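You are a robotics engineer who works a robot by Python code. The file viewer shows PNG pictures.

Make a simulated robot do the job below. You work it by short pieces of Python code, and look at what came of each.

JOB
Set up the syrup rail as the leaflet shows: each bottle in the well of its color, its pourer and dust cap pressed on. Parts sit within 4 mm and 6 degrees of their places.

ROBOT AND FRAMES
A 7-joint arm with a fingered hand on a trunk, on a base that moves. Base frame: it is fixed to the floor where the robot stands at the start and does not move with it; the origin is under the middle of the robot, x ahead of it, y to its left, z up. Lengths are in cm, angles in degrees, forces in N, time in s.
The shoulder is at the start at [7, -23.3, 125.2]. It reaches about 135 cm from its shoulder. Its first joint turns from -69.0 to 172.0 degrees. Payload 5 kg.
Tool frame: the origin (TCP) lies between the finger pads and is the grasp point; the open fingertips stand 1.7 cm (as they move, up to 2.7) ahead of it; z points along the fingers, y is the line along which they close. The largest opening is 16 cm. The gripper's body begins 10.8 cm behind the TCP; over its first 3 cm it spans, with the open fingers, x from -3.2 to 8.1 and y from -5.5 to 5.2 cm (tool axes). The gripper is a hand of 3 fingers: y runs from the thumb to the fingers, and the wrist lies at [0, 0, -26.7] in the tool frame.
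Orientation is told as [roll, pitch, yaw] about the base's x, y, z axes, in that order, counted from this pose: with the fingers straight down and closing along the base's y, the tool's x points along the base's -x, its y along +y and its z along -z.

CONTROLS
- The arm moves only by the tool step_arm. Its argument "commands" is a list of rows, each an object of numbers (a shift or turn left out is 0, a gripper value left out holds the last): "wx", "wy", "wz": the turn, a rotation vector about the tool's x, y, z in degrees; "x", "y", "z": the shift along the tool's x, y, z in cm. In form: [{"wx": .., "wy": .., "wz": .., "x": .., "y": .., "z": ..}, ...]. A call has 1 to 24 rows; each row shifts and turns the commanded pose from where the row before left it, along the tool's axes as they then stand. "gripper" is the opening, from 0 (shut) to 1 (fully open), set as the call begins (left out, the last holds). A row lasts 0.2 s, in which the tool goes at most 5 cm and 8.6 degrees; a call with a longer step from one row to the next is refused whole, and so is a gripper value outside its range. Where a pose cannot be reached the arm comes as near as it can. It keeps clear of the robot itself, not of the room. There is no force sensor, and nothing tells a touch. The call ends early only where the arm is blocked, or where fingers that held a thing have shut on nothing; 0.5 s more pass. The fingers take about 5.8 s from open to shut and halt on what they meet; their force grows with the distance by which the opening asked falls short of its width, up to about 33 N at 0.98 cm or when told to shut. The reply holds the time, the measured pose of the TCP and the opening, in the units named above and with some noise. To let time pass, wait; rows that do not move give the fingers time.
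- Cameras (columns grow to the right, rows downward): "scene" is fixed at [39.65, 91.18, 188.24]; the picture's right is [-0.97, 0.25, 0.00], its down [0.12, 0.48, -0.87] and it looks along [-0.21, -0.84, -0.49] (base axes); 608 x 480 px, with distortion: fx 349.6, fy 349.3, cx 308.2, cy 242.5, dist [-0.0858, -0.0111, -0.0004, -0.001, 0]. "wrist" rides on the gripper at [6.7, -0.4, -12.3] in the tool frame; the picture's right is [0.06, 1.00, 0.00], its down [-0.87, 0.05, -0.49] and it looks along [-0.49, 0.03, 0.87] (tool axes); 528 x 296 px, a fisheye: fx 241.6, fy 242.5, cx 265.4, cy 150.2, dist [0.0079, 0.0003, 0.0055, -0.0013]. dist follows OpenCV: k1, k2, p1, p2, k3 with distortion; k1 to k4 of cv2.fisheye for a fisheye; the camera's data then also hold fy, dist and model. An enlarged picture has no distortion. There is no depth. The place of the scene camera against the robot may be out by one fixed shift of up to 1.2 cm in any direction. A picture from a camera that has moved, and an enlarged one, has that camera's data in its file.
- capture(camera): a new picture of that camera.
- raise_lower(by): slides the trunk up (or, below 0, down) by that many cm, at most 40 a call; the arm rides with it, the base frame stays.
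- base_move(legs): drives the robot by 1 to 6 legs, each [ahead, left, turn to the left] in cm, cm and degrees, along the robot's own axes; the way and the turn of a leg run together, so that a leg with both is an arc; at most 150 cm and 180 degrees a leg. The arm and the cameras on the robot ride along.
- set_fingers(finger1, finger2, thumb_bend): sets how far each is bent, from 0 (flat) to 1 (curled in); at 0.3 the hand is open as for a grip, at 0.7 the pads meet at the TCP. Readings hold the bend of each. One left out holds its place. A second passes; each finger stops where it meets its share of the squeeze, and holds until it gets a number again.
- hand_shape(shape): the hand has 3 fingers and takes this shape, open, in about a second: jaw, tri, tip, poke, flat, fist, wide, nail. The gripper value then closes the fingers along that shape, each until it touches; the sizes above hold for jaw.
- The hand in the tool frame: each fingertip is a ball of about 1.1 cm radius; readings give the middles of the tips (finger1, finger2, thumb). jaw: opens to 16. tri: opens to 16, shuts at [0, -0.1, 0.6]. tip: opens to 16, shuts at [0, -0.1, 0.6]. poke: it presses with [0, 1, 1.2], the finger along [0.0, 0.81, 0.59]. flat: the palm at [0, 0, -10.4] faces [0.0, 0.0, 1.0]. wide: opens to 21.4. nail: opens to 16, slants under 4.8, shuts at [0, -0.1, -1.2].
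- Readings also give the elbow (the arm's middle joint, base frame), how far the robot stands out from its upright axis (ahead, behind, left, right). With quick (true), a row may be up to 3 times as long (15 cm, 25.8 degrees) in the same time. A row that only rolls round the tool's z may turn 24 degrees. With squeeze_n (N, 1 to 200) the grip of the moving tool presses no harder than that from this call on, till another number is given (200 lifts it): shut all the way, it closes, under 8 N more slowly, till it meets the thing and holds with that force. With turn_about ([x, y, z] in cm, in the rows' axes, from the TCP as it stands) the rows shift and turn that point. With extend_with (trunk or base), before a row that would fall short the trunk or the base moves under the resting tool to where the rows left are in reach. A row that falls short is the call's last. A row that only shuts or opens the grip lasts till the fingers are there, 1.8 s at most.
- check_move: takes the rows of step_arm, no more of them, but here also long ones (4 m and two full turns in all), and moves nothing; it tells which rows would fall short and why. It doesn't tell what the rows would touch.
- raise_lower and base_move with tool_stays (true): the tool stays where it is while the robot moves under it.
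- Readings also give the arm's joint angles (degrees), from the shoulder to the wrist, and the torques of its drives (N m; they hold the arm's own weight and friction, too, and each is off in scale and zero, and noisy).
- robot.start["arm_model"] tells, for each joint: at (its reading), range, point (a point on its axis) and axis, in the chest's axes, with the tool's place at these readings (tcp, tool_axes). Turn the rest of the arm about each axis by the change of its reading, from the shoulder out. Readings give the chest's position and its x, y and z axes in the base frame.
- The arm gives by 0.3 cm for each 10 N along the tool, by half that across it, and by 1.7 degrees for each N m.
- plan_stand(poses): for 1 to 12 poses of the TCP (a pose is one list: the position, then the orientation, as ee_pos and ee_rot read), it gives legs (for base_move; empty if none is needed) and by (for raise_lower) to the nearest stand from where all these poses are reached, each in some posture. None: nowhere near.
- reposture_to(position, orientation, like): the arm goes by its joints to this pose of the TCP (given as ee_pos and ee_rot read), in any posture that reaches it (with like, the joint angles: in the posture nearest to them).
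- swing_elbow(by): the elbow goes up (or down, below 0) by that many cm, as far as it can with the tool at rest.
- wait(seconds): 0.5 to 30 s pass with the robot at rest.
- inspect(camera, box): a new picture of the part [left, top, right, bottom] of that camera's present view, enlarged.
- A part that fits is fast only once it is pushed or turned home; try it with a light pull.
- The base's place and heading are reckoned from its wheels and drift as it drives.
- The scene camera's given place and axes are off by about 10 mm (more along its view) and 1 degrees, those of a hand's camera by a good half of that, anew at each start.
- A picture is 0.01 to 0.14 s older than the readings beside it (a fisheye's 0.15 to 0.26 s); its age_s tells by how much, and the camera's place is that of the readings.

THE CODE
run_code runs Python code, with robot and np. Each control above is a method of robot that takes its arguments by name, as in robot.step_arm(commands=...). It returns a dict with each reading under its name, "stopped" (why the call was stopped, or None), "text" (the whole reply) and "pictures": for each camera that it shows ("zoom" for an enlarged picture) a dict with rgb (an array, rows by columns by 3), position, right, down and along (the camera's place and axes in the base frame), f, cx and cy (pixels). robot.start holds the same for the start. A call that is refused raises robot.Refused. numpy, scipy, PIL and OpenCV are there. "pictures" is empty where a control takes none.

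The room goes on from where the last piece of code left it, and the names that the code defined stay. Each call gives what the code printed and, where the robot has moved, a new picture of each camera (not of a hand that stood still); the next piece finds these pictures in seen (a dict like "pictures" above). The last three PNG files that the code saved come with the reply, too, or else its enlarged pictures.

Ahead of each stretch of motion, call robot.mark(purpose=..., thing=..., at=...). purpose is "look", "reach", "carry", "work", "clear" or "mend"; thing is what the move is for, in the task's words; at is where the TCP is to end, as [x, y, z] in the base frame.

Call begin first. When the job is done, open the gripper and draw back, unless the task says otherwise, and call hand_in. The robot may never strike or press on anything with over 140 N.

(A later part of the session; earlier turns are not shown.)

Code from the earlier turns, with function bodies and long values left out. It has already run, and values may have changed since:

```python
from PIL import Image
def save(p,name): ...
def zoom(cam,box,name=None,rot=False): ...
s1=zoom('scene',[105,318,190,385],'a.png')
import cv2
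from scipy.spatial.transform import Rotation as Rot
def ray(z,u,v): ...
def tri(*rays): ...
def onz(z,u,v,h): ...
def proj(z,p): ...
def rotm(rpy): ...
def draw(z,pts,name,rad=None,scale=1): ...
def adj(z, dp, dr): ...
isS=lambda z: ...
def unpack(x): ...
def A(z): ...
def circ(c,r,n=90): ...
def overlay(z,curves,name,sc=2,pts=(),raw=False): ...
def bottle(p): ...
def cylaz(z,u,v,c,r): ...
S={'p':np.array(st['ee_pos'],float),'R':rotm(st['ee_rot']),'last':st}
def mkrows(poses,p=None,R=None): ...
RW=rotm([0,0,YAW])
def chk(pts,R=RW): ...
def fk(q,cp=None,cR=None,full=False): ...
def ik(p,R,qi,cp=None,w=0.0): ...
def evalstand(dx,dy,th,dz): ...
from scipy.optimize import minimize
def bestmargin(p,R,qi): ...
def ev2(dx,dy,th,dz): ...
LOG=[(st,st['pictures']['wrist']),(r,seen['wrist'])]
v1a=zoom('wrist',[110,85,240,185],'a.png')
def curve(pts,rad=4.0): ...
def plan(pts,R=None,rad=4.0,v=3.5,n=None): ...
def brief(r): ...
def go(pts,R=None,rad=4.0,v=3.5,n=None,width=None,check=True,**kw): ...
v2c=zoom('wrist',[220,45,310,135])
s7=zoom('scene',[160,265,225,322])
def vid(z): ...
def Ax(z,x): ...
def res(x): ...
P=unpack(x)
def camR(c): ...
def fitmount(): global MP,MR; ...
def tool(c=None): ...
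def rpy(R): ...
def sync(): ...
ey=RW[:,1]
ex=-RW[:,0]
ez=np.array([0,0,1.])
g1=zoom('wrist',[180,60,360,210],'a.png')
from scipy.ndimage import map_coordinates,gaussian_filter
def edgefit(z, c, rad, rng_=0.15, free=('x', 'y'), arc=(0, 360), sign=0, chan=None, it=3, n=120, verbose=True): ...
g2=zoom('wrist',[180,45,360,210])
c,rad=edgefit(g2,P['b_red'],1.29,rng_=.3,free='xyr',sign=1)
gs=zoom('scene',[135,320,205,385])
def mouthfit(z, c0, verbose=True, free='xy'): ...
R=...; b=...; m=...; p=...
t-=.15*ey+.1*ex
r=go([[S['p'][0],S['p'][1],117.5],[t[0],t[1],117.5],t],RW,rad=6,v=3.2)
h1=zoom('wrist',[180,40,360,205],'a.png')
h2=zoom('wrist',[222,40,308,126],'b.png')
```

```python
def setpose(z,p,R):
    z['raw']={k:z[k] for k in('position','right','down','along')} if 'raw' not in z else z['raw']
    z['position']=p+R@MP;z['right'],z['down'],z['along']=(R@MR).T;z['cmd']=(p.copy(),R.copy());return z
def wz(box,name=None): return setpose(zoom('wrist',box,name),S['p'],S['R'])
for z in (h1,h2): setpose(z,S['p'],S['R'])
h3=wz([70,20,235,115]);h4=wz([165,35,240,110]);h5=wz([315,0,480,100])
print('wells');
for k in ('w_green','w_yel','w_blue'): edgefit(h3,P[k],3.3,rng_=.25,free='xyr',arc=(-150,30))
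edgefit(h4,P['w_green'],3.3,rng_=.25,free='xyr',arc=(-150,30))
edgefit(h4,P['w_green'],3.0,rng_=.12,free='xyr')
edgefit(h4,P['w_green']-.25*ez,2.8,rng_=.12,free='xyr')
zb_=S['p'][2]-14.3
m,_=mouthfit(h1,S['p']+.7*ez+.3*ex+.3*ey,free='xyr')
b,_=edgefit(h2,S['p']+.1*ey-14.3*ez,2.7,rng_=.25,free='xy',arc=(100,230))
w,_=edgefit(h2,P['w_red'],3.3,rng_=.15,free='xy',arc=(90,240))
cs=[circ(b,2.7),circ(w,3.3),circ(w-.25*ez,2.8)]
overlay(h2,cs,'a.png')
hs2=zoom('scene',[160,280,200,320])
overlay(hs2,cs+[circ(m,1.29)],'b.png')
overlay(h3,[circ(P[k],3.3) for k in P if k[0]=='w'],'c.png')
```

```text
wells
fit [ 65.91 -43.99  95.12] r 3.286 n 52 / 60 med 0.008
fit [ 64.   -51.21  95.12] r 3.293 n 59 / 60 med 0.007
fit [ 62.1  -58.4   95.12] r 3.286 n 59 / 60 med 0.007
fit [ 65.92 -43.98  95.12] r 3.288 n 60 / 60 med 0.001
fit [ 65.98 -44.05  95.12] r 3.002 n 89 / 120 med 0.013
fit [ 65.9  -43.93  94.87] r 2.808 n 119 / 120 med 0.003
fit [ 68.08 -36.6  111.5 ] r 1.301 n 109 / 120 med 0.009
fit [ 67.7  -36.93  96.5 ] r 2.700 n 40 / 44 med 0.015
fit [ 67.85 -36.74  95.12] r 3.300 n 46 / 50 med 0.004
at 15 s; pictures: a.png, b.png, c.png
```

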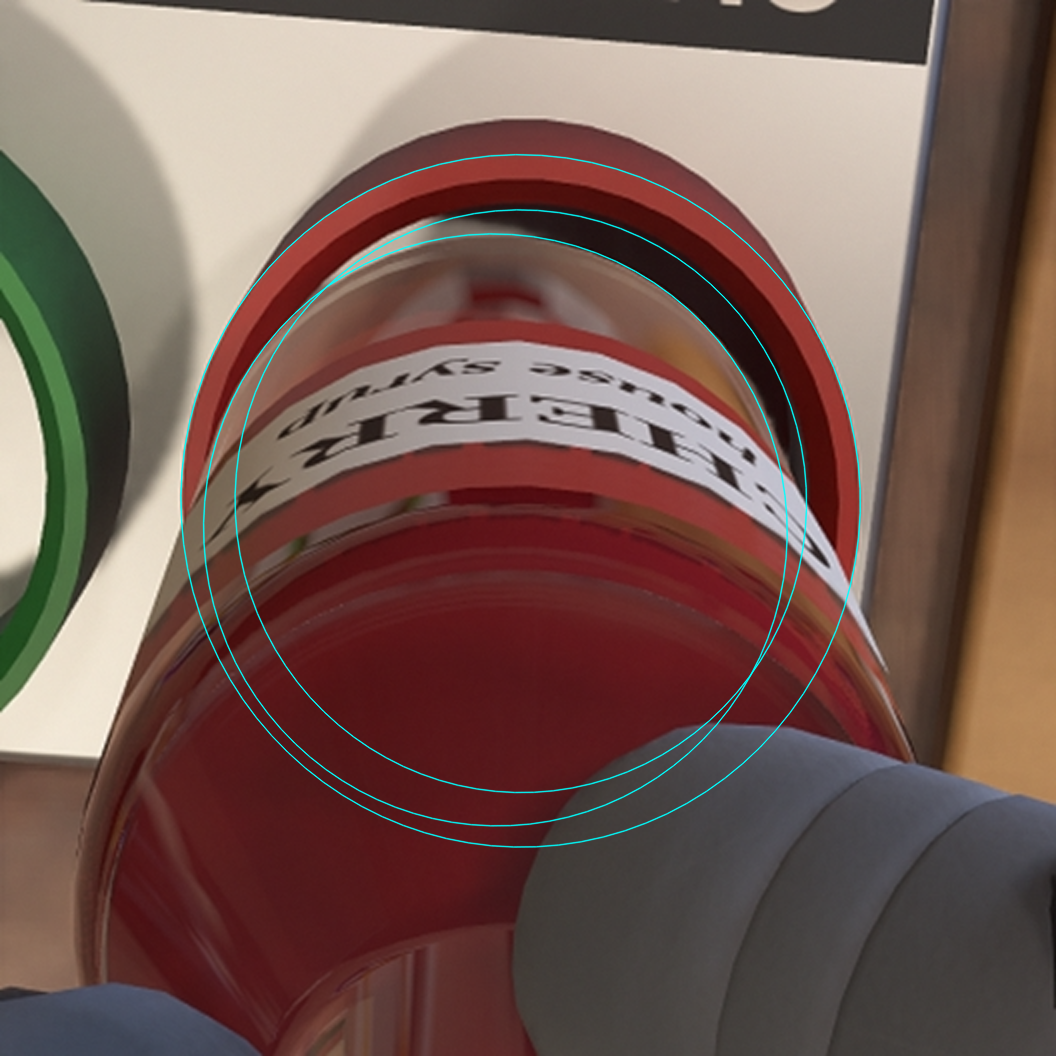

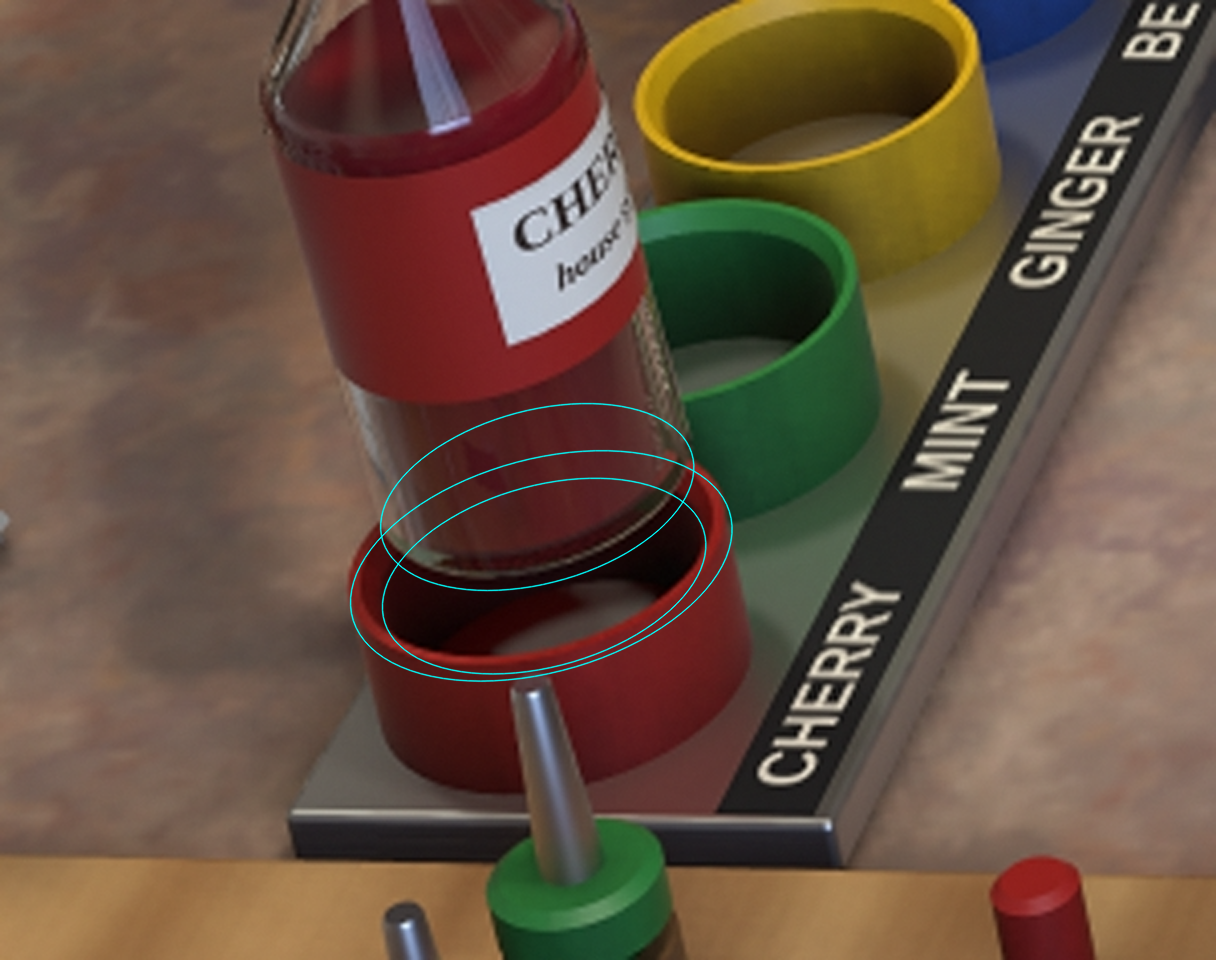

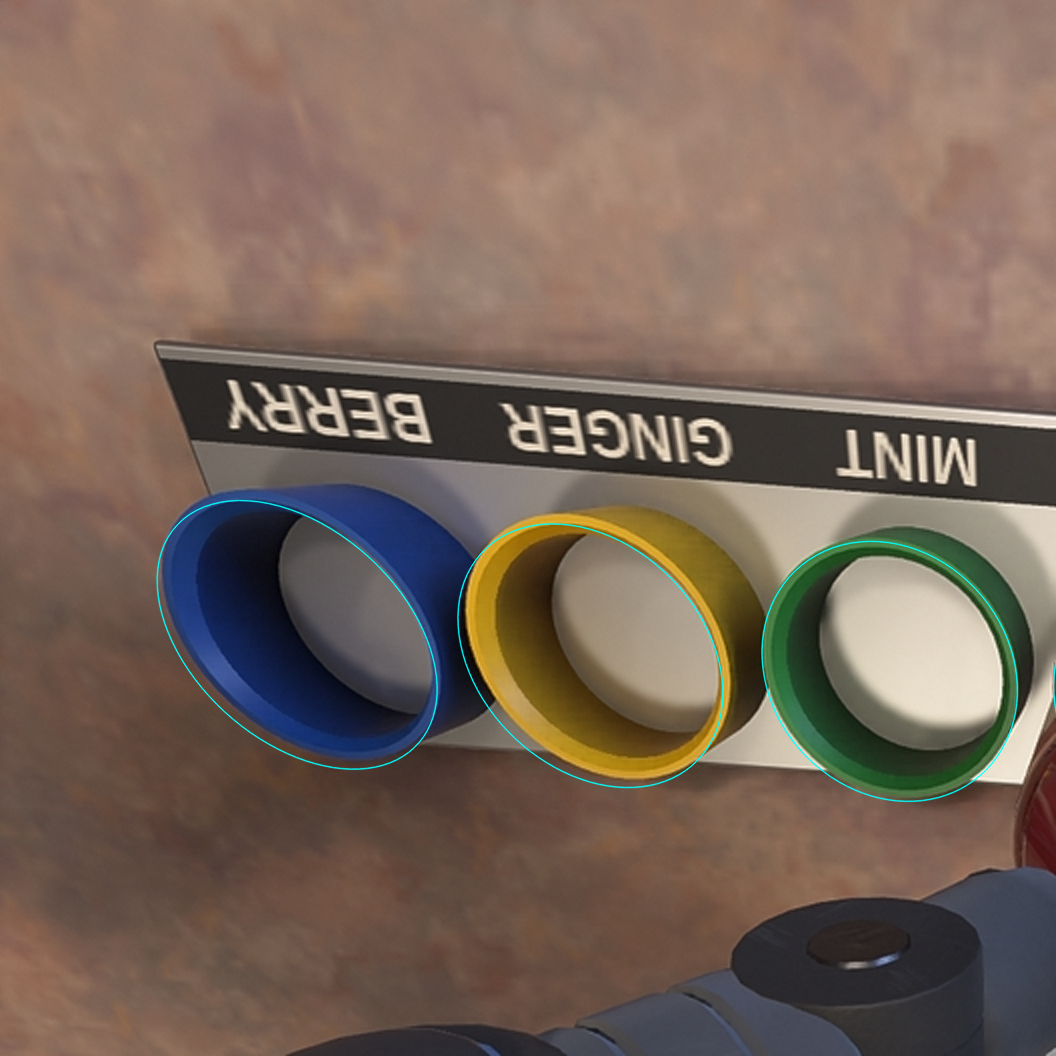

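```python
W={'red':np.array([67.84,-36.75,95.12]),'green':np.array([65.92,-43.98,95.12]),'yel':np.array([64.0,-51.21,95.12]),'blue':np.array([62.09,-58.43,95.12])}
# floor: inner wall foot of green & yellow
for z,k in ((h4,'green'),(h3,'yel')):
    edgefit(z,W[k]-3*ez,2.8,rng_=.2,free='z',arc=(-130,10))
    edgefit(z,W[k]-3*ez,3.29,rng_=.2,free='z',arc=(90,160))
ax=(m-b)/np.linalg.norm(m-b)
for (u,v),h in (((471,211),8.1),((507,347),5.1)):
    print(cylaz(hs2,u/2,v/2+5,b+ax*h,2.73))
def unwrap(z,m,b,hr=(4.9,8.3),ar=(-65,65),r=2.73):
    ax=(m-b)/np.linalg.norm(m-b);e1=-ex-ax*(ax@-ex);e1/=np.linalg.norm(e1);e2=np.cross(ax,e1)
    a=np.radians(np.arange(ar[0],ar[1],.25));h=np.arange(hr[1],hr[0],-.02)
    pts=b+ax*h[:,None,None]+r*(np.cos(a)[None,:,None]*e1+np.sin(a)[None,:,None]*e2)
    uv=proj(A(z),pts).astype(np.float32);return cv2.remap(z['rgb'],uv[...,0],uv[...,1],cv2.INTER_LINEAR)
u0=unwrap(g1,np.array([65.7,-.24,107.43]),np.array([65.77,-.21,92.43]));u1=unwrap(h2,m,b)
im=np.vstack([u0,u1]);im[:,260]=[0,255,255];Image.fromarray(im).save('a.png')
```

```text
fit [ 65.92 -43.98  92.12] r 2.800 n 45 / 47 med 0.006
fit [ 65.92 -43.98  92.08] r 3.290 n 24 / 24 med 0.000
fit [ 64.   -51.21  92.11] r 2.800 n 45 / 47 med 0.006
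fit [ 64.   -51.21  92.11] r 3.290 n 24 / 24 med 0.006
(106.5, 104.54)
(106.2, 101.53)
at 15 s; pictures: a.png
```

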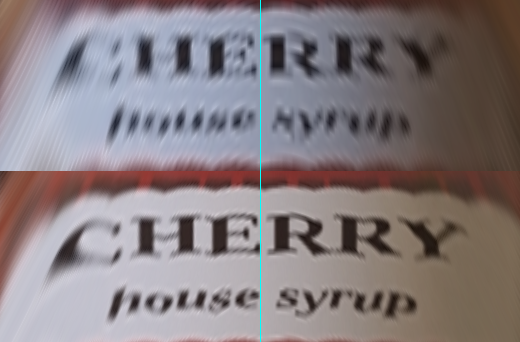

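```python
def upright(m,b,yaw=0):
    ax=(m-b)/np.linalg.norm(m-b);k=np.cross(ax,ez);return Rot.from_euler('z',yaw,degrees=True).as_matrix()@Rot.from_rotvec(k).as_matrix()
def run(poses,width=None,**kw):
    rows=mkrows(poses)
    if width is not None: kw['gripper']=width/16
    r=robot.step_arm(commands=rows,**kw);S['p'],S['R']=np.array(poses[-1][0]),poses[-1][1];S['last']=r;brief(r)
    if r['stopped']:
        print(r['text']);S['p']=np.array(r['ee_pos'],float);raise RuntimeError('stopped')
    return r
def lower_poses(b,tgt,Q,zs,fr):
    # held point b goes to tgt in xy and the tool turns by Q, with fractions fr, while b passes the heights zs
    w=Rot.from_matrix(Q).as_rotvec();out=[]
    for z,f in zip(zs,list(fr)+[1]*24):
        Qf=Rot.from_rotvec(w*f).as_matrix();bb=np.r_[b[:2]+(tgt[:2]-b[:2])*f,z]
        out.append((bb+Qf@(S['p']-b),Qf@S['R']))
    return out
poses=lower_poses(b,W['red'],upright(m,b),[96.3,96.0,95.6,95.2,94.8,94.3,93.7,93.1,92.6,92.25,92.05],[.35,.75,1])
robot.mark(purpose='carry',thing='red cherry bottle',at=poses[-1][0].tolist())
r=run(poses)
k1=wz([200,40,330,200]);m2,_=mouthfit(k1,W['red']+12*ez,free='xyr');overlay(k1,[circ(W['red'],3.3),circ(W['red']+12*ez,1.29)],'a.png')
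ks=zoom('scene',[155,272,203,320]);overlay(ks,[circ(W['red'],3.3),circ(W['red']+12*ez,1.29),circ(W['red']+6*ez,2.73)],'b.png')
```

```text
t 17.7 stop None pos [67.31, -36.98, 106.7] cmd [ 67.44 -36.95 106.34] rot [1.3, -1.1, -14.5] w 1.4 
  tips [[1.49, 1.28, 0.54], [-1.6, 1.85, 0.57], [0.02, -1.76, 0.4]] bend [0.7, 0.66, 0.66] 
  q [128.1, 28.6, -124.4, 106.1, -65.5, 26.9, 70.0] tq [48.98, -6.17, 14.99, -7.01, 0.74, 0.01, 0.14] chest 125.07
   joints allow a turn about the tool's z of [100.0, -250.0]
fit [ 67.79 -36.75 107.12] r 1.294 n 103 / 120 med 0.003
at 18 s; pictures: scene, wrist, a.png, b.png
```

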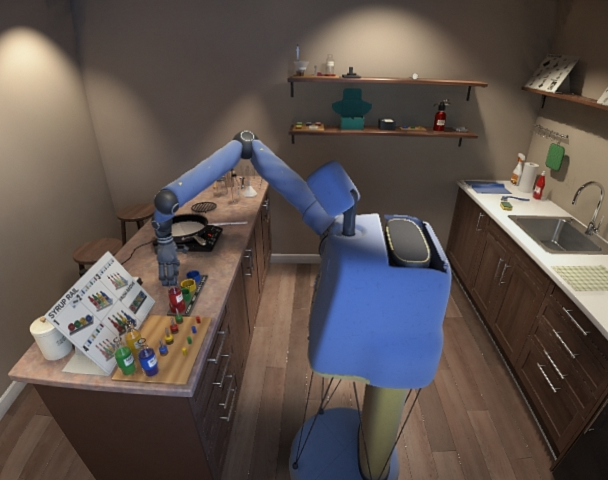

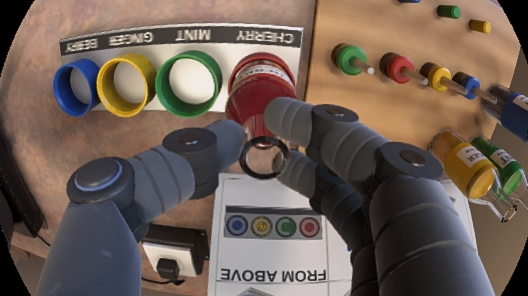

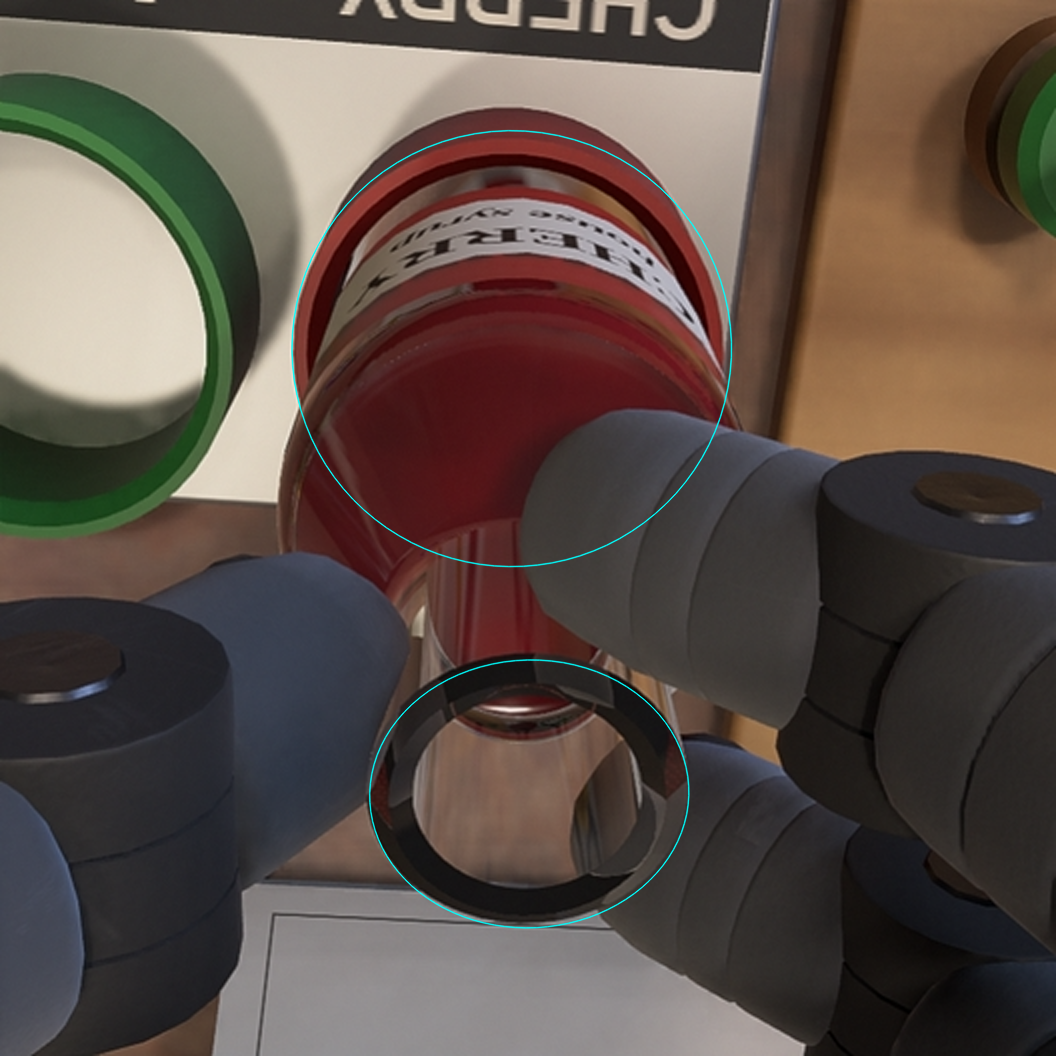

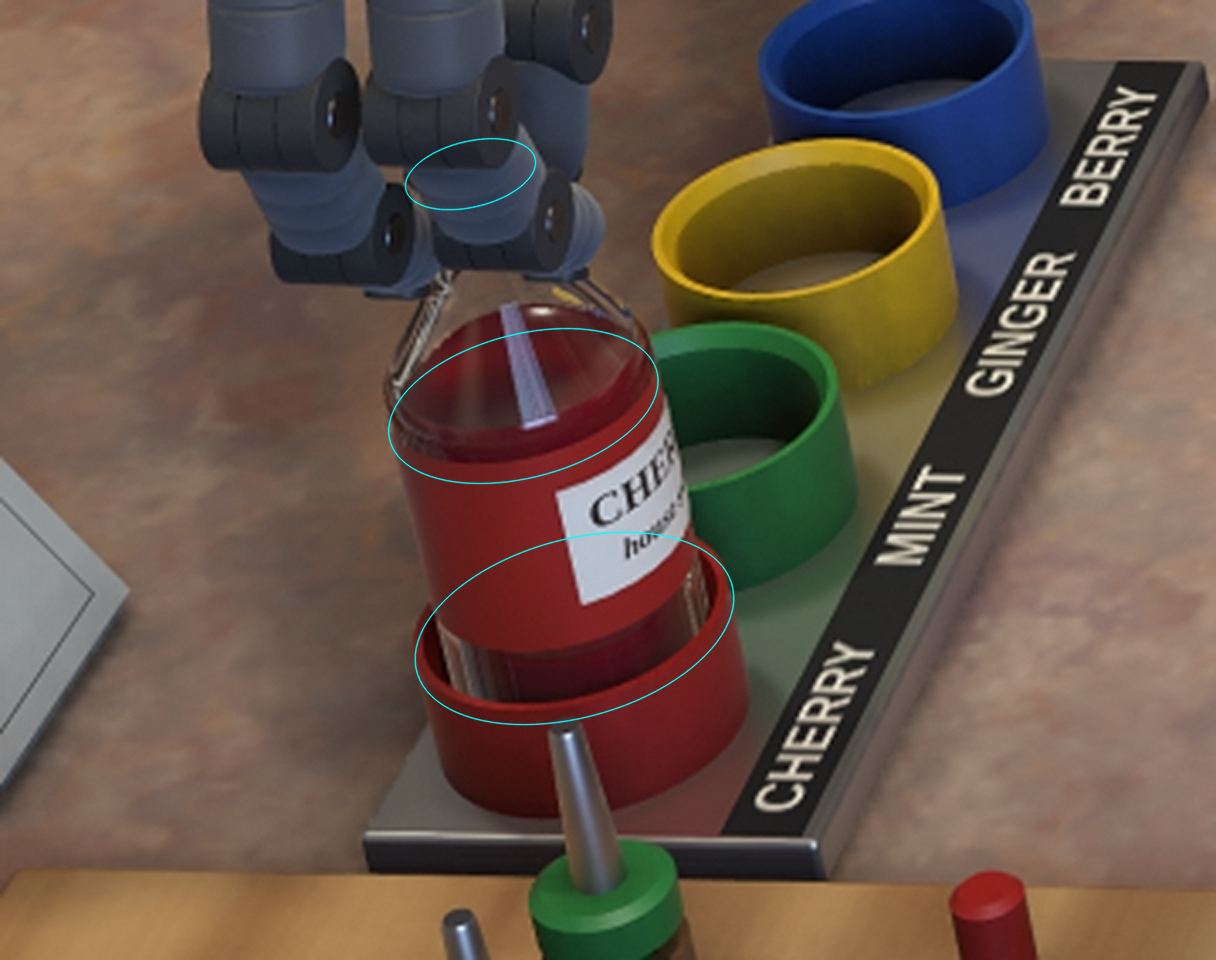

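```python
def grip(width,n=1,**kw): return run([(S['p'],S['R'])]*n,width,**kw)
robot.mark(purpose='clear',thing='red cherry bottle',at=S['p'].tolist())
r=grip(4.6)
k1=wz([215,105,315,205]);m2,_=mouthfit(k1,W['red']+12*ez,free='xyr')
k2=wz([150,45,230,125]);edgefit(k2,W['green'],3.29,rng_=.25,free='xyz',arc=(-150,30))
g=P['b_blue']-.27*ey-.7*ez
robot.mark(purpose='reach',thing='blue berry bottle',at=g.tolist())
r=go([S['p']+7*ez,g+7*ez,g],RW,rad=4.5,v=3.4)
g1b=wz([180,45,360,210]);m,_=mouthfit(g1b,P['b_blue'],free='xyr');print(S['R'].T@(m-S['p']));overlay(g1b,bottle(m),'a.png',sc=1)
```

```text
t 18.9 stop None pos [67.46, -36.91, 106.5] cmd [ 67.44 -36.95 106.34] rot [1.4, -1.1, -14.4] w 4.72 
  tips [[1.51, 3.42, 0.65], [-1.47, 3.32, 0.67], [0.01, -3.53, 0.53]] bend [0.58, 0.58, 0.58] 
  q [128.0, 28.5, -124.4, 106.1, -65.4, 26.8, 70.0] tq [49.69, -4.71, 14.58, -6.8, 0.52, 0.0, 0.16] chest 125.06
   joints allow a turn about the tool's z of [100.0, -250.0]
fit [ 67.92 -36.85 107.12] r 1.332 n 118 / 120 med 0.003
fit [ 65.99 -44.08  95.03] r 3.290 n 60 / 60 med 0.001
t 23.0 stop None pos [73.79, -2.61, 106.69] cmd [ 73.98  -2.52 106.73] rot [0.2, 0.0, -14.4] w 4.74 
  tips [[1.51, 3.42, 0.65], [-1.47, 3.32, 0.67], [0.01, -3.53, 0.53]] bend [0.58, 0.58, 0.58] 
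  q [123.1, -1.0, -112.9, 91.9, -65.2, 32.1, 89.6] tq [52.85, 10.52, 13.57, -7.73, 0.44, 0.02, 0.1] chest 125.21
   joints allow a turn about the tool's z of [80.0, -190.0]
fit [ 74.05  -2.34 107.43] r 1.258 n 110 / 120 med 0.003
[-0.02  0.19 -0.7 ]
at 23 s; pictures: scene, wrist, a.png
```

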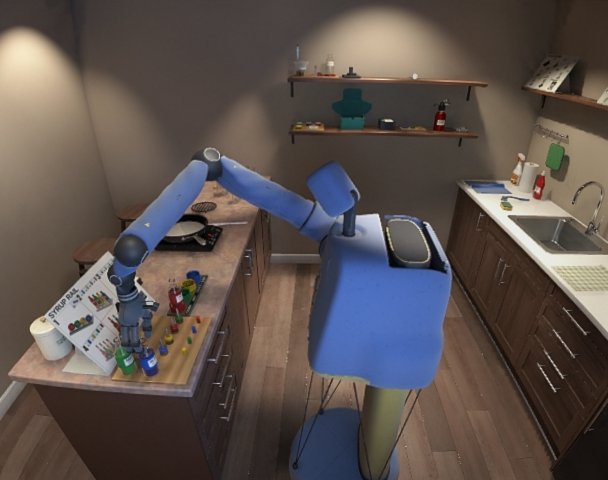

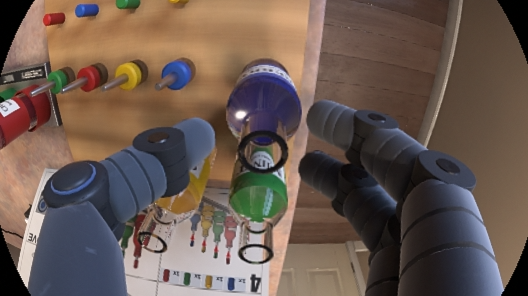

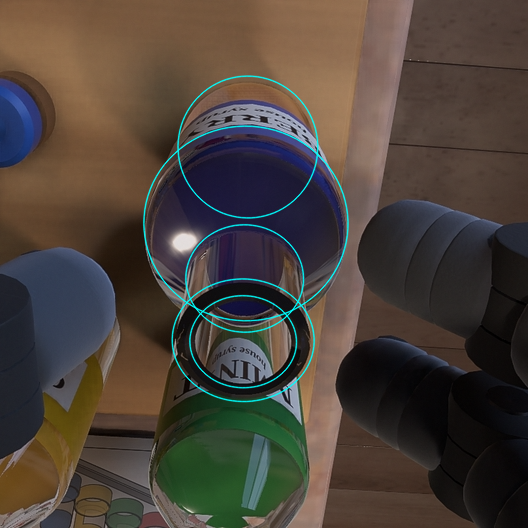

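```python
ks=zoom('scene',[150,268,205,323])
w,rw=edgefit(ks,W['red']+.35*ez,3.29,rng_=.2,free='xz',arc=(-30,185))
m_,_=mouthfit(ks,w+12*ez,free='xz');print(m_-w)
overlay(ks,[circ(w,3.29),circ(w+12*ez,1.29),circ(w-3*ez,3.29),circ(w+1.3*ez,2.73),circ(w+6.05*ez,2.73)],'a.png')
cs=[]
for k in ('b_red','b_blue','b_green'):
    m_,_=mouthfit(s1,P[k]);b_,_=edgefit(s1,m_-15*ez,2.7,rng_=.3,free='xz',arc=(30,170));print(m_-b_)
    cs+=[circ(m_,1.29),circ(m_-15*ez,2.7),circ(m_-10.7*ez,2.73),circ(m_-5.95*ez,2.73)]
overlay(s1,cs,'b.png')
overlay(k1,[circ(m2,1.332)],'c.png')
```

```text
fit [ 67.86 -36.75  95.47] r 3.290 n 38 / 72 med 0.019
fit [ 67.82 -36.65 107.47] r 1.290 n 108 / 120 med 0.015
[-0.03  0.1  12.01]
fit [ 65.86  -0.11 107.43] r 1.290 n 108 / 120 med 0.014
fit [65.74 -0.11 92.68] r 2.700 n 42 / 47 med 0.023
[ 0.12  0.   14.75]
fit [ 74.09  -2.26 107.43] r 1.290 n 111 / 120 med 0.012
fit [74.07 -2.26 92.54] r 2.700 n 47 / 47 med 0.022
[ 0.02  0.   14.89]
fit [ 82.34  -4.42 107.43] r 1.290 n 113 / 120 med 0.009
fit [82.32 -4.42 92.52] r 2.700 n 45 / 47 med 0.012
[ 0.02  0.   14.92]
at 23 s; pictures: a.png, b.png, c.png
```

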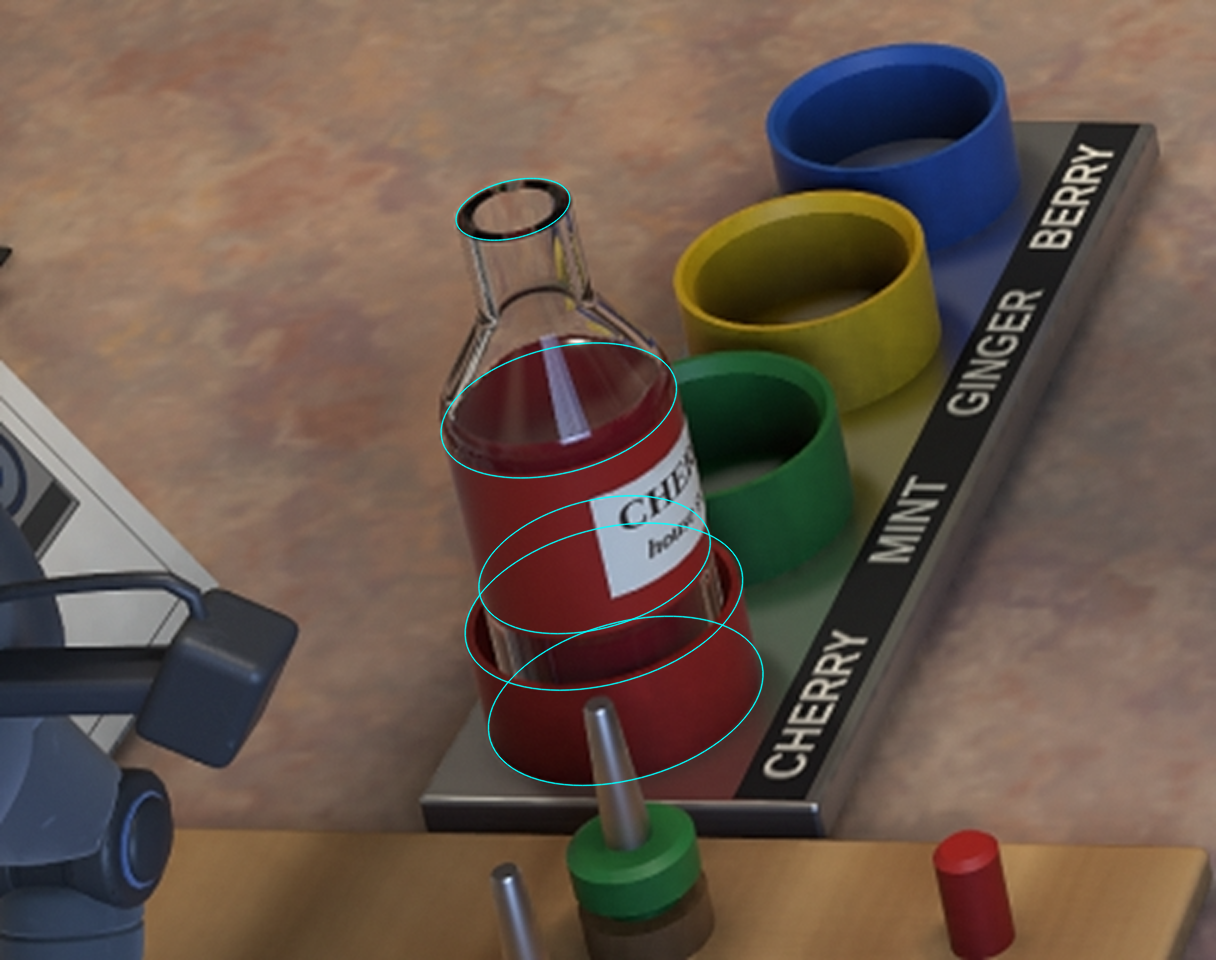

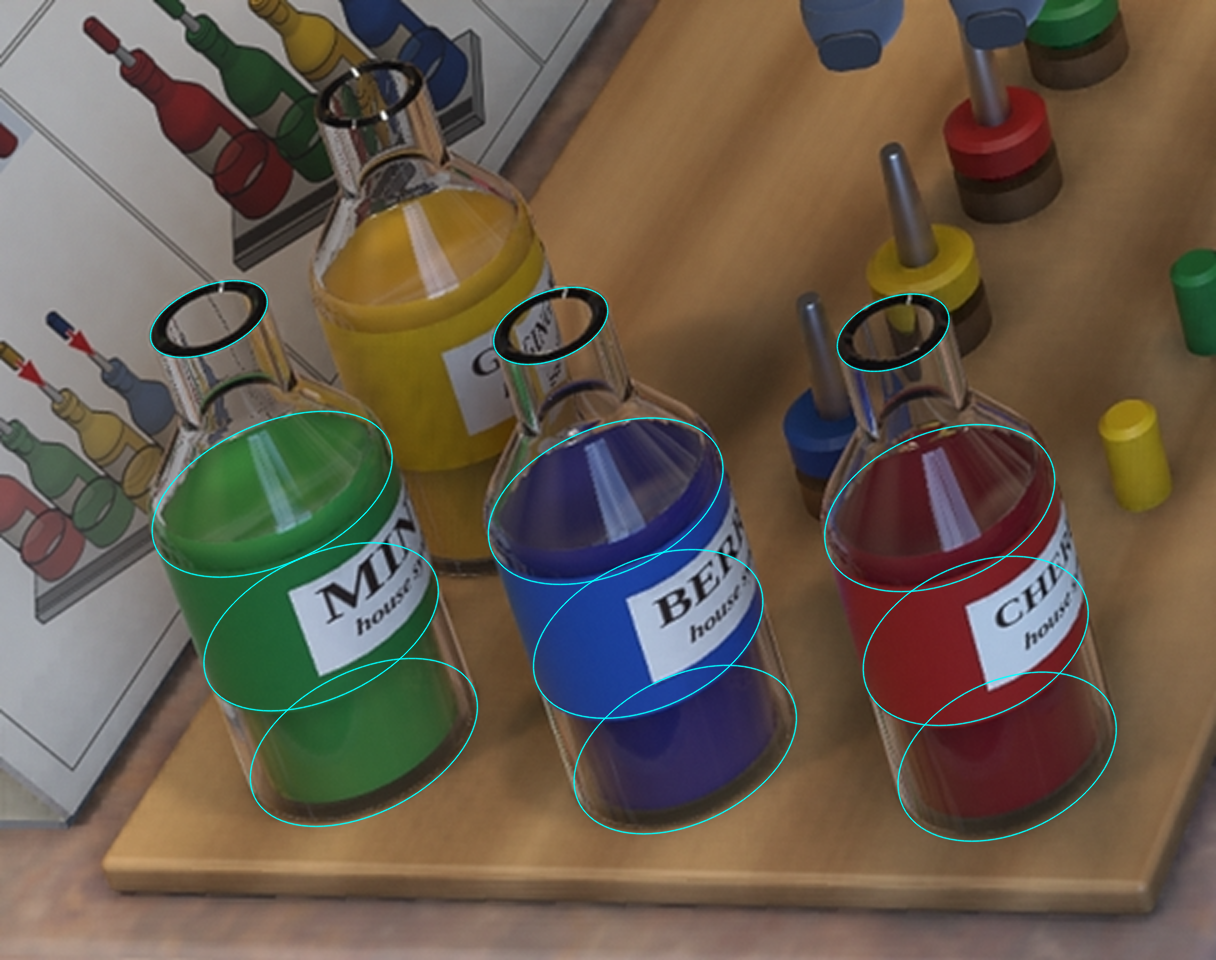

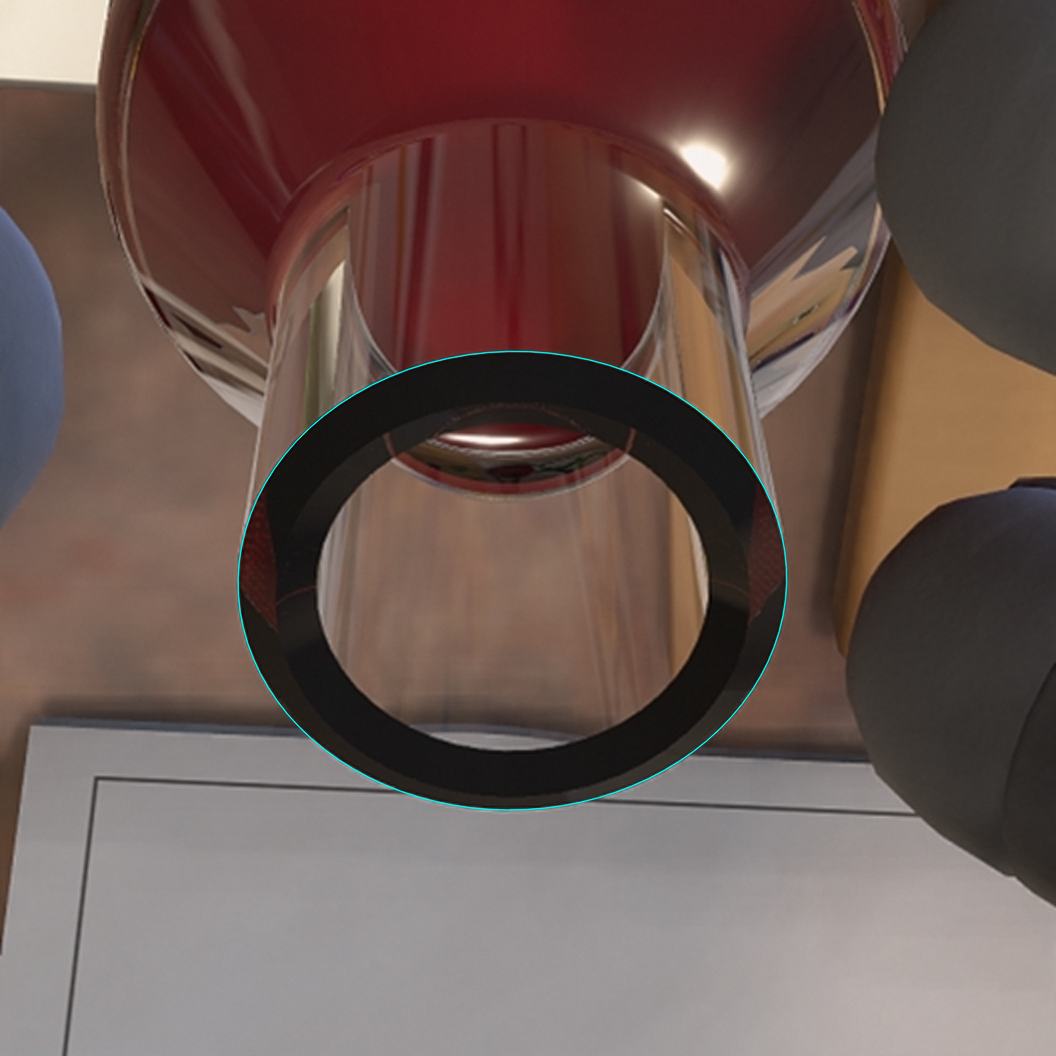

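```python
cpos=A(h3)['position']
for k in W: W[k]=cpos+(W[k]-cpos)*(95.38-cpos[2])/(W[k][2]-cpos[2])
print(W)
r=go([S['p']-.05*ey-.15*ez],n=3,width=0.6)
g2b=wz([180,45,360,210]);m,_=mouthfit(g2b,P['b_blue']-.15*ez,free='xyr');b,_=edgefit(g2b,m-15*ez,2.7,rng_=.4,arc=(100,230))
print(S['R'].T@(m-S['p']),S['R'].T@(b-S['p']));overlay(g2b,[circ(m,1.29),circ(b,2.7)],'a.png',sc=1)
```

```text
{'red': array([ 67.78, -36.74,  95.38]), 'green': array([ 65.88, -43.9 ,  95.38]), 'yel': array([ 63.98, -51.06,  95.38]), 'blue': array([ 62.09, -58.2 ,  95.38])}
t 24.4 stop None pos [73.79, -2.65, 106.54] cmd [ 73.97  -2.57 106.58] rot [-0.1, 0.0, -14.5] w 1.92 
  tips [[1.55, 1.41, 0.32], [-1.48, 2.03, 0.58], [0.07, -1.8, 0.28]] bend [0.69, 0.65, 0.66] 
  q [123.1, -1.3, -113.0, 91.7, -65.4, 32.1, 89.5] tq [51.81, 11.38, 14.09, -8.35, 0.34, 0.15, 0.19] chest 125.21
   joints allow a turn about the tool's z of [80.0, -190.0]
fit [ 74.37  -2.29 107.28] r 1.265 n 104 / 120 med 0.012
fit [74.3  -2.39 92.28] r 2.700 n 43 / 44 med 0.011
[-0.31  0.37 -0.7 ] [-0.27  0.26 14.3 ]
at 24 s; pictures: scene, wrist, a.png
```

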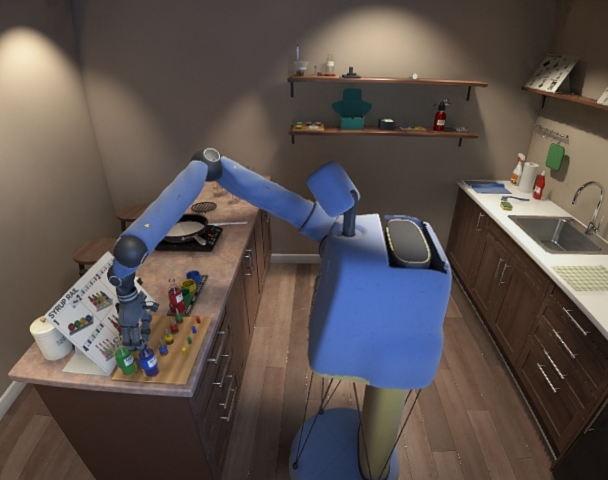

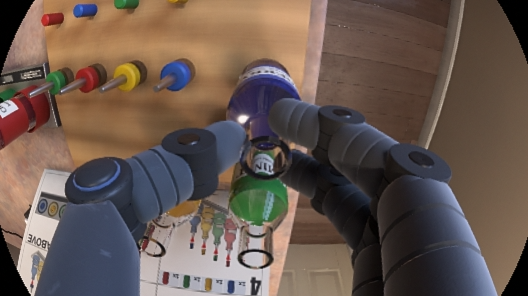

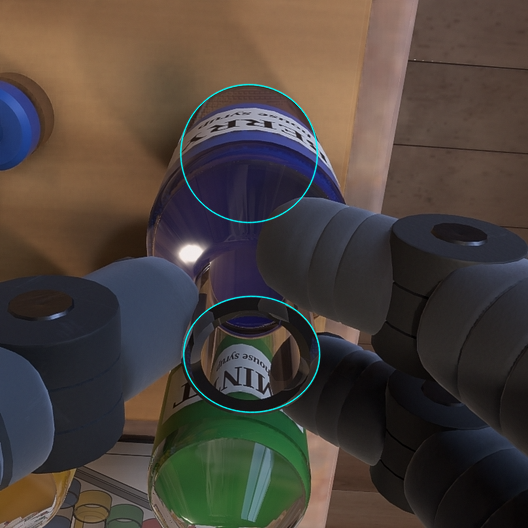

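```python
t=W['blue']-(b-S['p']);t[2]=110.8
robot.mark(purpose='carry',thing='blue berry bottle',at=[t[0],t[1],106.7])
r=go([[S['p'][0],S['p'][1],117],[57.5,-36,117],[t[0],t[1],115],t],RW,rad=[4.5,12,3],v=3.6)
def meas_bottle(k):
    global h1,h2
    h1=wz([215,105,315,205]);h2=wz([222,40,308,126])
    m,rr=mouthfit(h1,S['p']+.7*ez+.2*ex+.3*ey,free='xyr')
    m,_=edgefit(h1,m,1.295,rng_=.1,free='xyz',sign=1)
    b,_=edgefit(h2,m-15*ez,2.7,rng_=.4,free='xy',arc=(100,230))
    w,_=edgefit(h2,W[k],3.26,rng_=.15,free='xy',arc=(90,240))
    print('mouth in tool',S['R'].T@(m-S['p']),'lean',m-b,'foot-well',b-w)
    overlay(h2,[circ(b,2.7),circ(w,3.26),circ(w-.25*ez,2.78),circ(b+(m-b)*4.3/15,2.73)],'a.png')
    im=unwrap(h2,m,b);im[:,260]=[0,255,255];Image.fromarray(im).save('b.png')
    return m,b,w
m,b,w=meas_bottle('blue')
```

```text
t 29.7 stop None pos [61.69, -58.45, 110.84] cmd [ 61.76 -58.39 110.8 ] rot [-0.2, 0.1, -14.6] w 1.78 
  tips [[1.55, 1.41, 0.32], [-1.48, 2.03, 0.58], [-0.04, -1.67, 0.37]] bend [0.69, 0.65, 0.66] 
  q [135.3, 41.2, -133.5, 100.6, -74.2, 29.5, 47.0] tq [48.72, -16.05, 17.49, -7.85, 0.33, 0.13, 0.15] chest 125.0
   joints allow a turn about the tool's z of [120.0, -220.0]
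fit [ 62.22 -58.05 111.5 ] r 1.317 n 112 / 120 med 0.009
fit [ 62.11 -58.03 111.67] r 1.295 n 113 / 120 med 0.009
fit [ 61.9  -58.61  96.67] r 2.700 n 43 / 44 med 0.002
fit [ 61.92 -58.32  95.38] r 3.260 n 43 / 50 med 0.021
mouth in tool [-0.25  0.43 -0.87] lean [ 0.22  0.58 15.  ] foot-well [-0.02 -0.29  1.29]
at 30 s; pictures: scene, wrist, a.png, b.png
```

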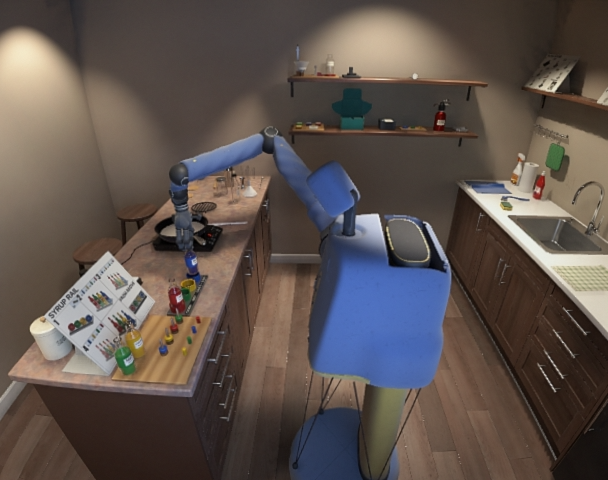

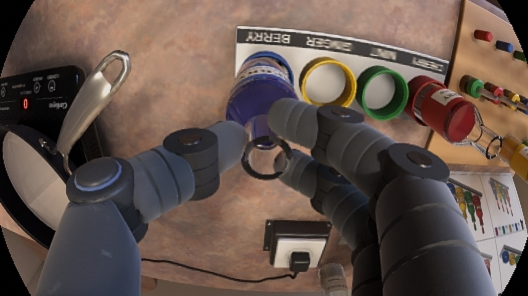

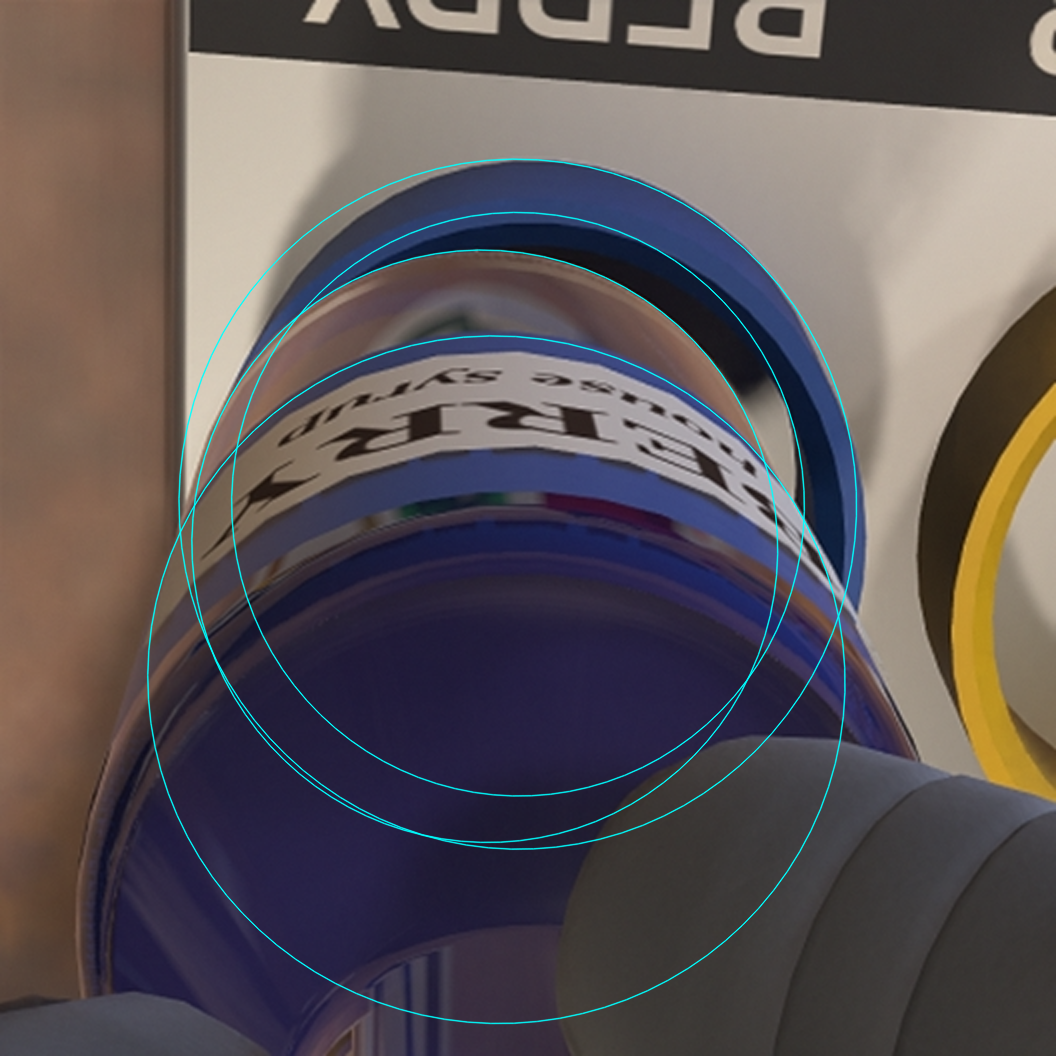

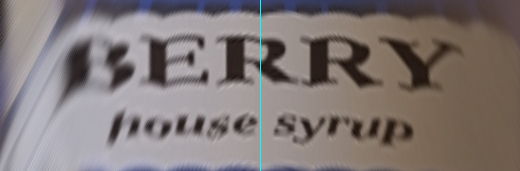

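```python
def multifit(z,c0,circles,span=.5,zspan=0,verbose=True,axis=None):
    # circles: (radius, dz, a0, a1); maximises the radial edge strength over x, y (and z); z may be a list of pictures
    zs=z if isinstance(z,list) else [z];cl=circles if isinstance(z,list) else [circles];data=[]
    Q=np.eye(3) if axis is None else Rot.from_rotvec(np.cross(ez,axis)).as_matrix()
    for zz,cc in zip(zs,cl):
        im=gaussian_filter(np.sqrt(zz['rgb'].astype(float)+4),(1.2,1.2,0));gy,gx=np.gradient(im,axis=(0,1));O=[];T=[]
        for r_,dz,a0,a1 in cc:
            a=np.radians(np.arange(a0,a1,3.));O.append(np.stack([r_*np.cos(a),r_*np.sin(a),dz+0*a],1));T.append(np.stack([-np.sin(a),np.cos(a),0*a],1))
        data.append((A(zz),gx.astype(np.float32),gy.astype(np.float32),np.vstack(O)@Q.T,np.vstack(T)@Q.T))
    def score(c):
        s=0
        for za,gx,gy,O,T in data:
            uv=proj(za,c+O);t=proj(za,c+O+.01*T)-uv;t/=np.linalg.norm(t,axis=1)[:,None]
            co=[uv[:,1],uv[:,0]]
            g=np.stack([map_coordinates(gx[...,j],co,order=1)*t[:,1]-map_coordinates(gy[...,j],co,order=1)*t[:,0] for j in range(3)],1)
            s+=np.sqrt(np.linalg.norm(g,axis=1)+.02).mean()
        return s
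    c0=np.array(c0,float);gr=np.arange(-span,span+1e-6,.04)
    best=max(((score(c0+[dx,dy,0]),dx,dy) for dx in gr for dy in gr));c=c0+[best[1],best[2],0]
    if zspan:
        o=data[0][0]['position'];d=(c-o)/(c-o)[2]
        c=max((c+d*k for k in np.arange(-zspan,zspan,.05)),key=score)
        B=np.stack([[1,0,0],[0,1,0],d*4],1)
    else: B=np.eye(3)[:,:2]
    n=B.shape[1];s=minimize(lambda y:-score(c+B@y),np.zeros(n),method='Nelder-Mead',options={'initial_simplex':np.vstack([np.zeros(n),np.eye(n)*.02]),'xatol':1e-3,'fatol':1e-6});c=c+B@s.x
    if verbose:print('multifit',c,'score %.3f'%-s.fun)
    return c
WELL=[(3.26,-2.98,125,205),(3.26,0,80,250),(3.03,0,90,235),(2.78,-.25,100,210)]
w=multifit(h2,W['blue'],WELL)
h4=wz([290,45,365,120]);wy,_=edgefit(h4,W['yel'],3.26,rng_=.25,free='xyr',arc=(-60,130));print(wy-W['yel'],w-W['blue'],'foot-well',b-w)
overlay(h2,[circ(w+dz*ez,r_) for r_,dz,_,_ in WELL],'a.png')
```

```text
multifit [ 62.26 -58.25  95.38] score 0.916
fit [ 64.13 -51.04  95.38] r 3.191 n 55 / 64 med 0.004
[0.15 0.01 0.  ] [ 0.17 -0.05  0.  ] foot-well [-0.36 -0.36  1.29]
at 30 s; pictures: a.png
```

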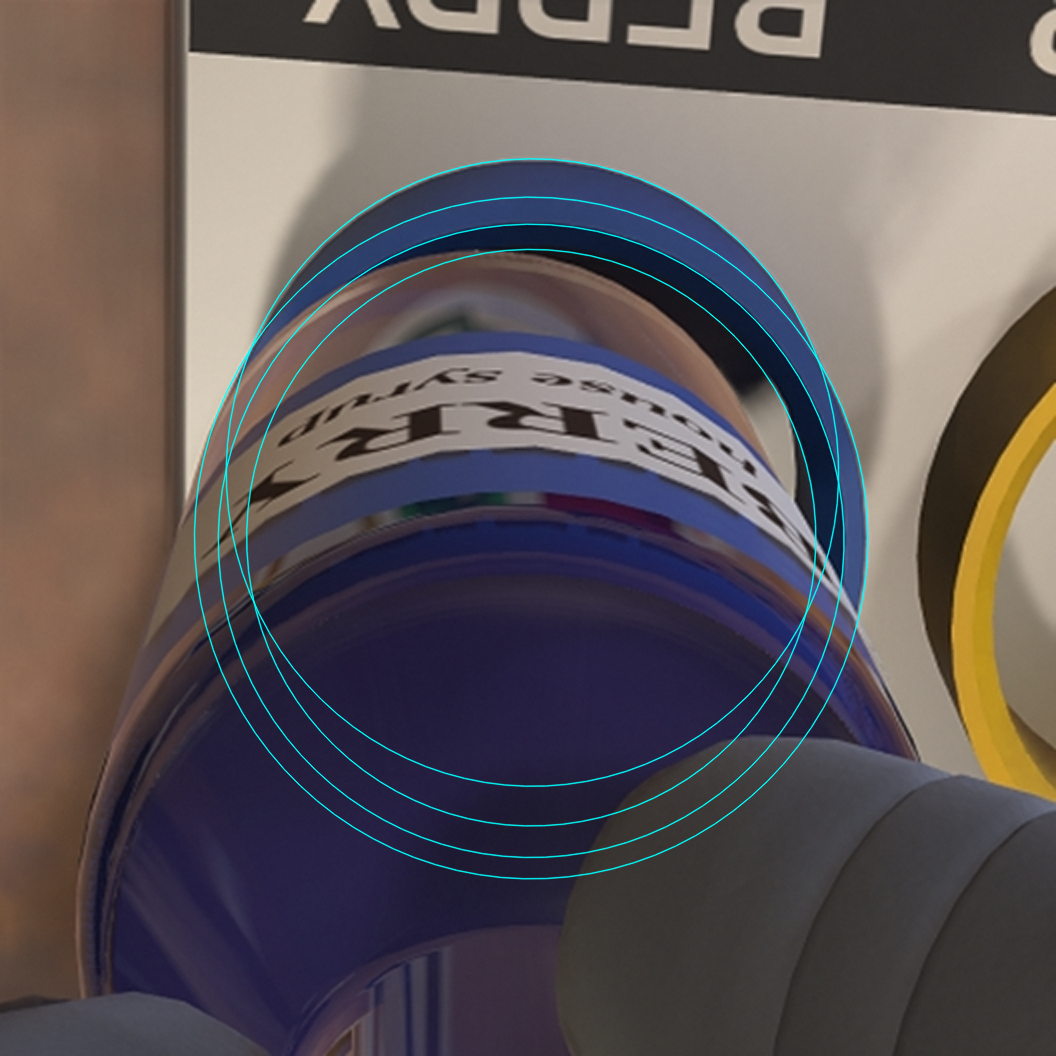

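```python
def setdown(k,name,m,b,w,yaw=0,zend=92.28):
    poses=lower_poses(b,w,upright(m,b,yaw),[b[2]-.15,b[2]-.4,95.9,95.5,95.05,94.5,93.8,93.2,92.75,92.45,zend],[.35,.75,1])
    robot.mark(purpose='carry',thing=name,at=poses[-1][0].tolist())
    run(poses)
    k1=wz([215,105,315,205]);m2,_=mouthfit(k1,w+12*ez,free='xyr');m2,_=edgefit(k1,m2,1.295,rng_=.1,free='xyz',sign=1)
    k2=wz([215,40,315,140]);w2=multifit(k2,w,WELL[:3],span=.3);overlay(k2,[circ(w2+dz*ez,r_) for r_,dz,_,_ in WELL[:3]],'a.png',sc=1)
    ks=zoom('scene',[160,255,220,315],'b.png')
setdown('blue','blue berry bottle',m,b,w)
```

```text
t 32.1 stop None pos [61.84, -58.55, 106.67] cmd [ 61.92 -58.57 106.41] rot [2.1, -0.1, -14.5] w 1.69 
  tips [[1.51, 1.35, 0.5], [-1.48, 2.03, 0.58], [-0.04, -1.67, 0.37]] bend [0.69, 0.65, 0.66] 
  q [132.2, 43.2, -133.4, 101.3, -70.9, 27.4, 47.7] tq [46.69, -15.28, 16.62, -6.68, 0.5, 0.02, 0.07] chest 125.07
   joints allow a turn about the tool's z of [120.0, -220.0]
fit [ 62.18 -58.28 107.38] r 1.274 n 109 / 120 med 0.004
fit [ 62.28 -58.29 107.22] r 1.295 n 107 / 120 med 0.003
multifit [ 62.22 -58.29  95.38] score 1.085
at 32 s; pictures: scene, wrist, a.png, b.png
```

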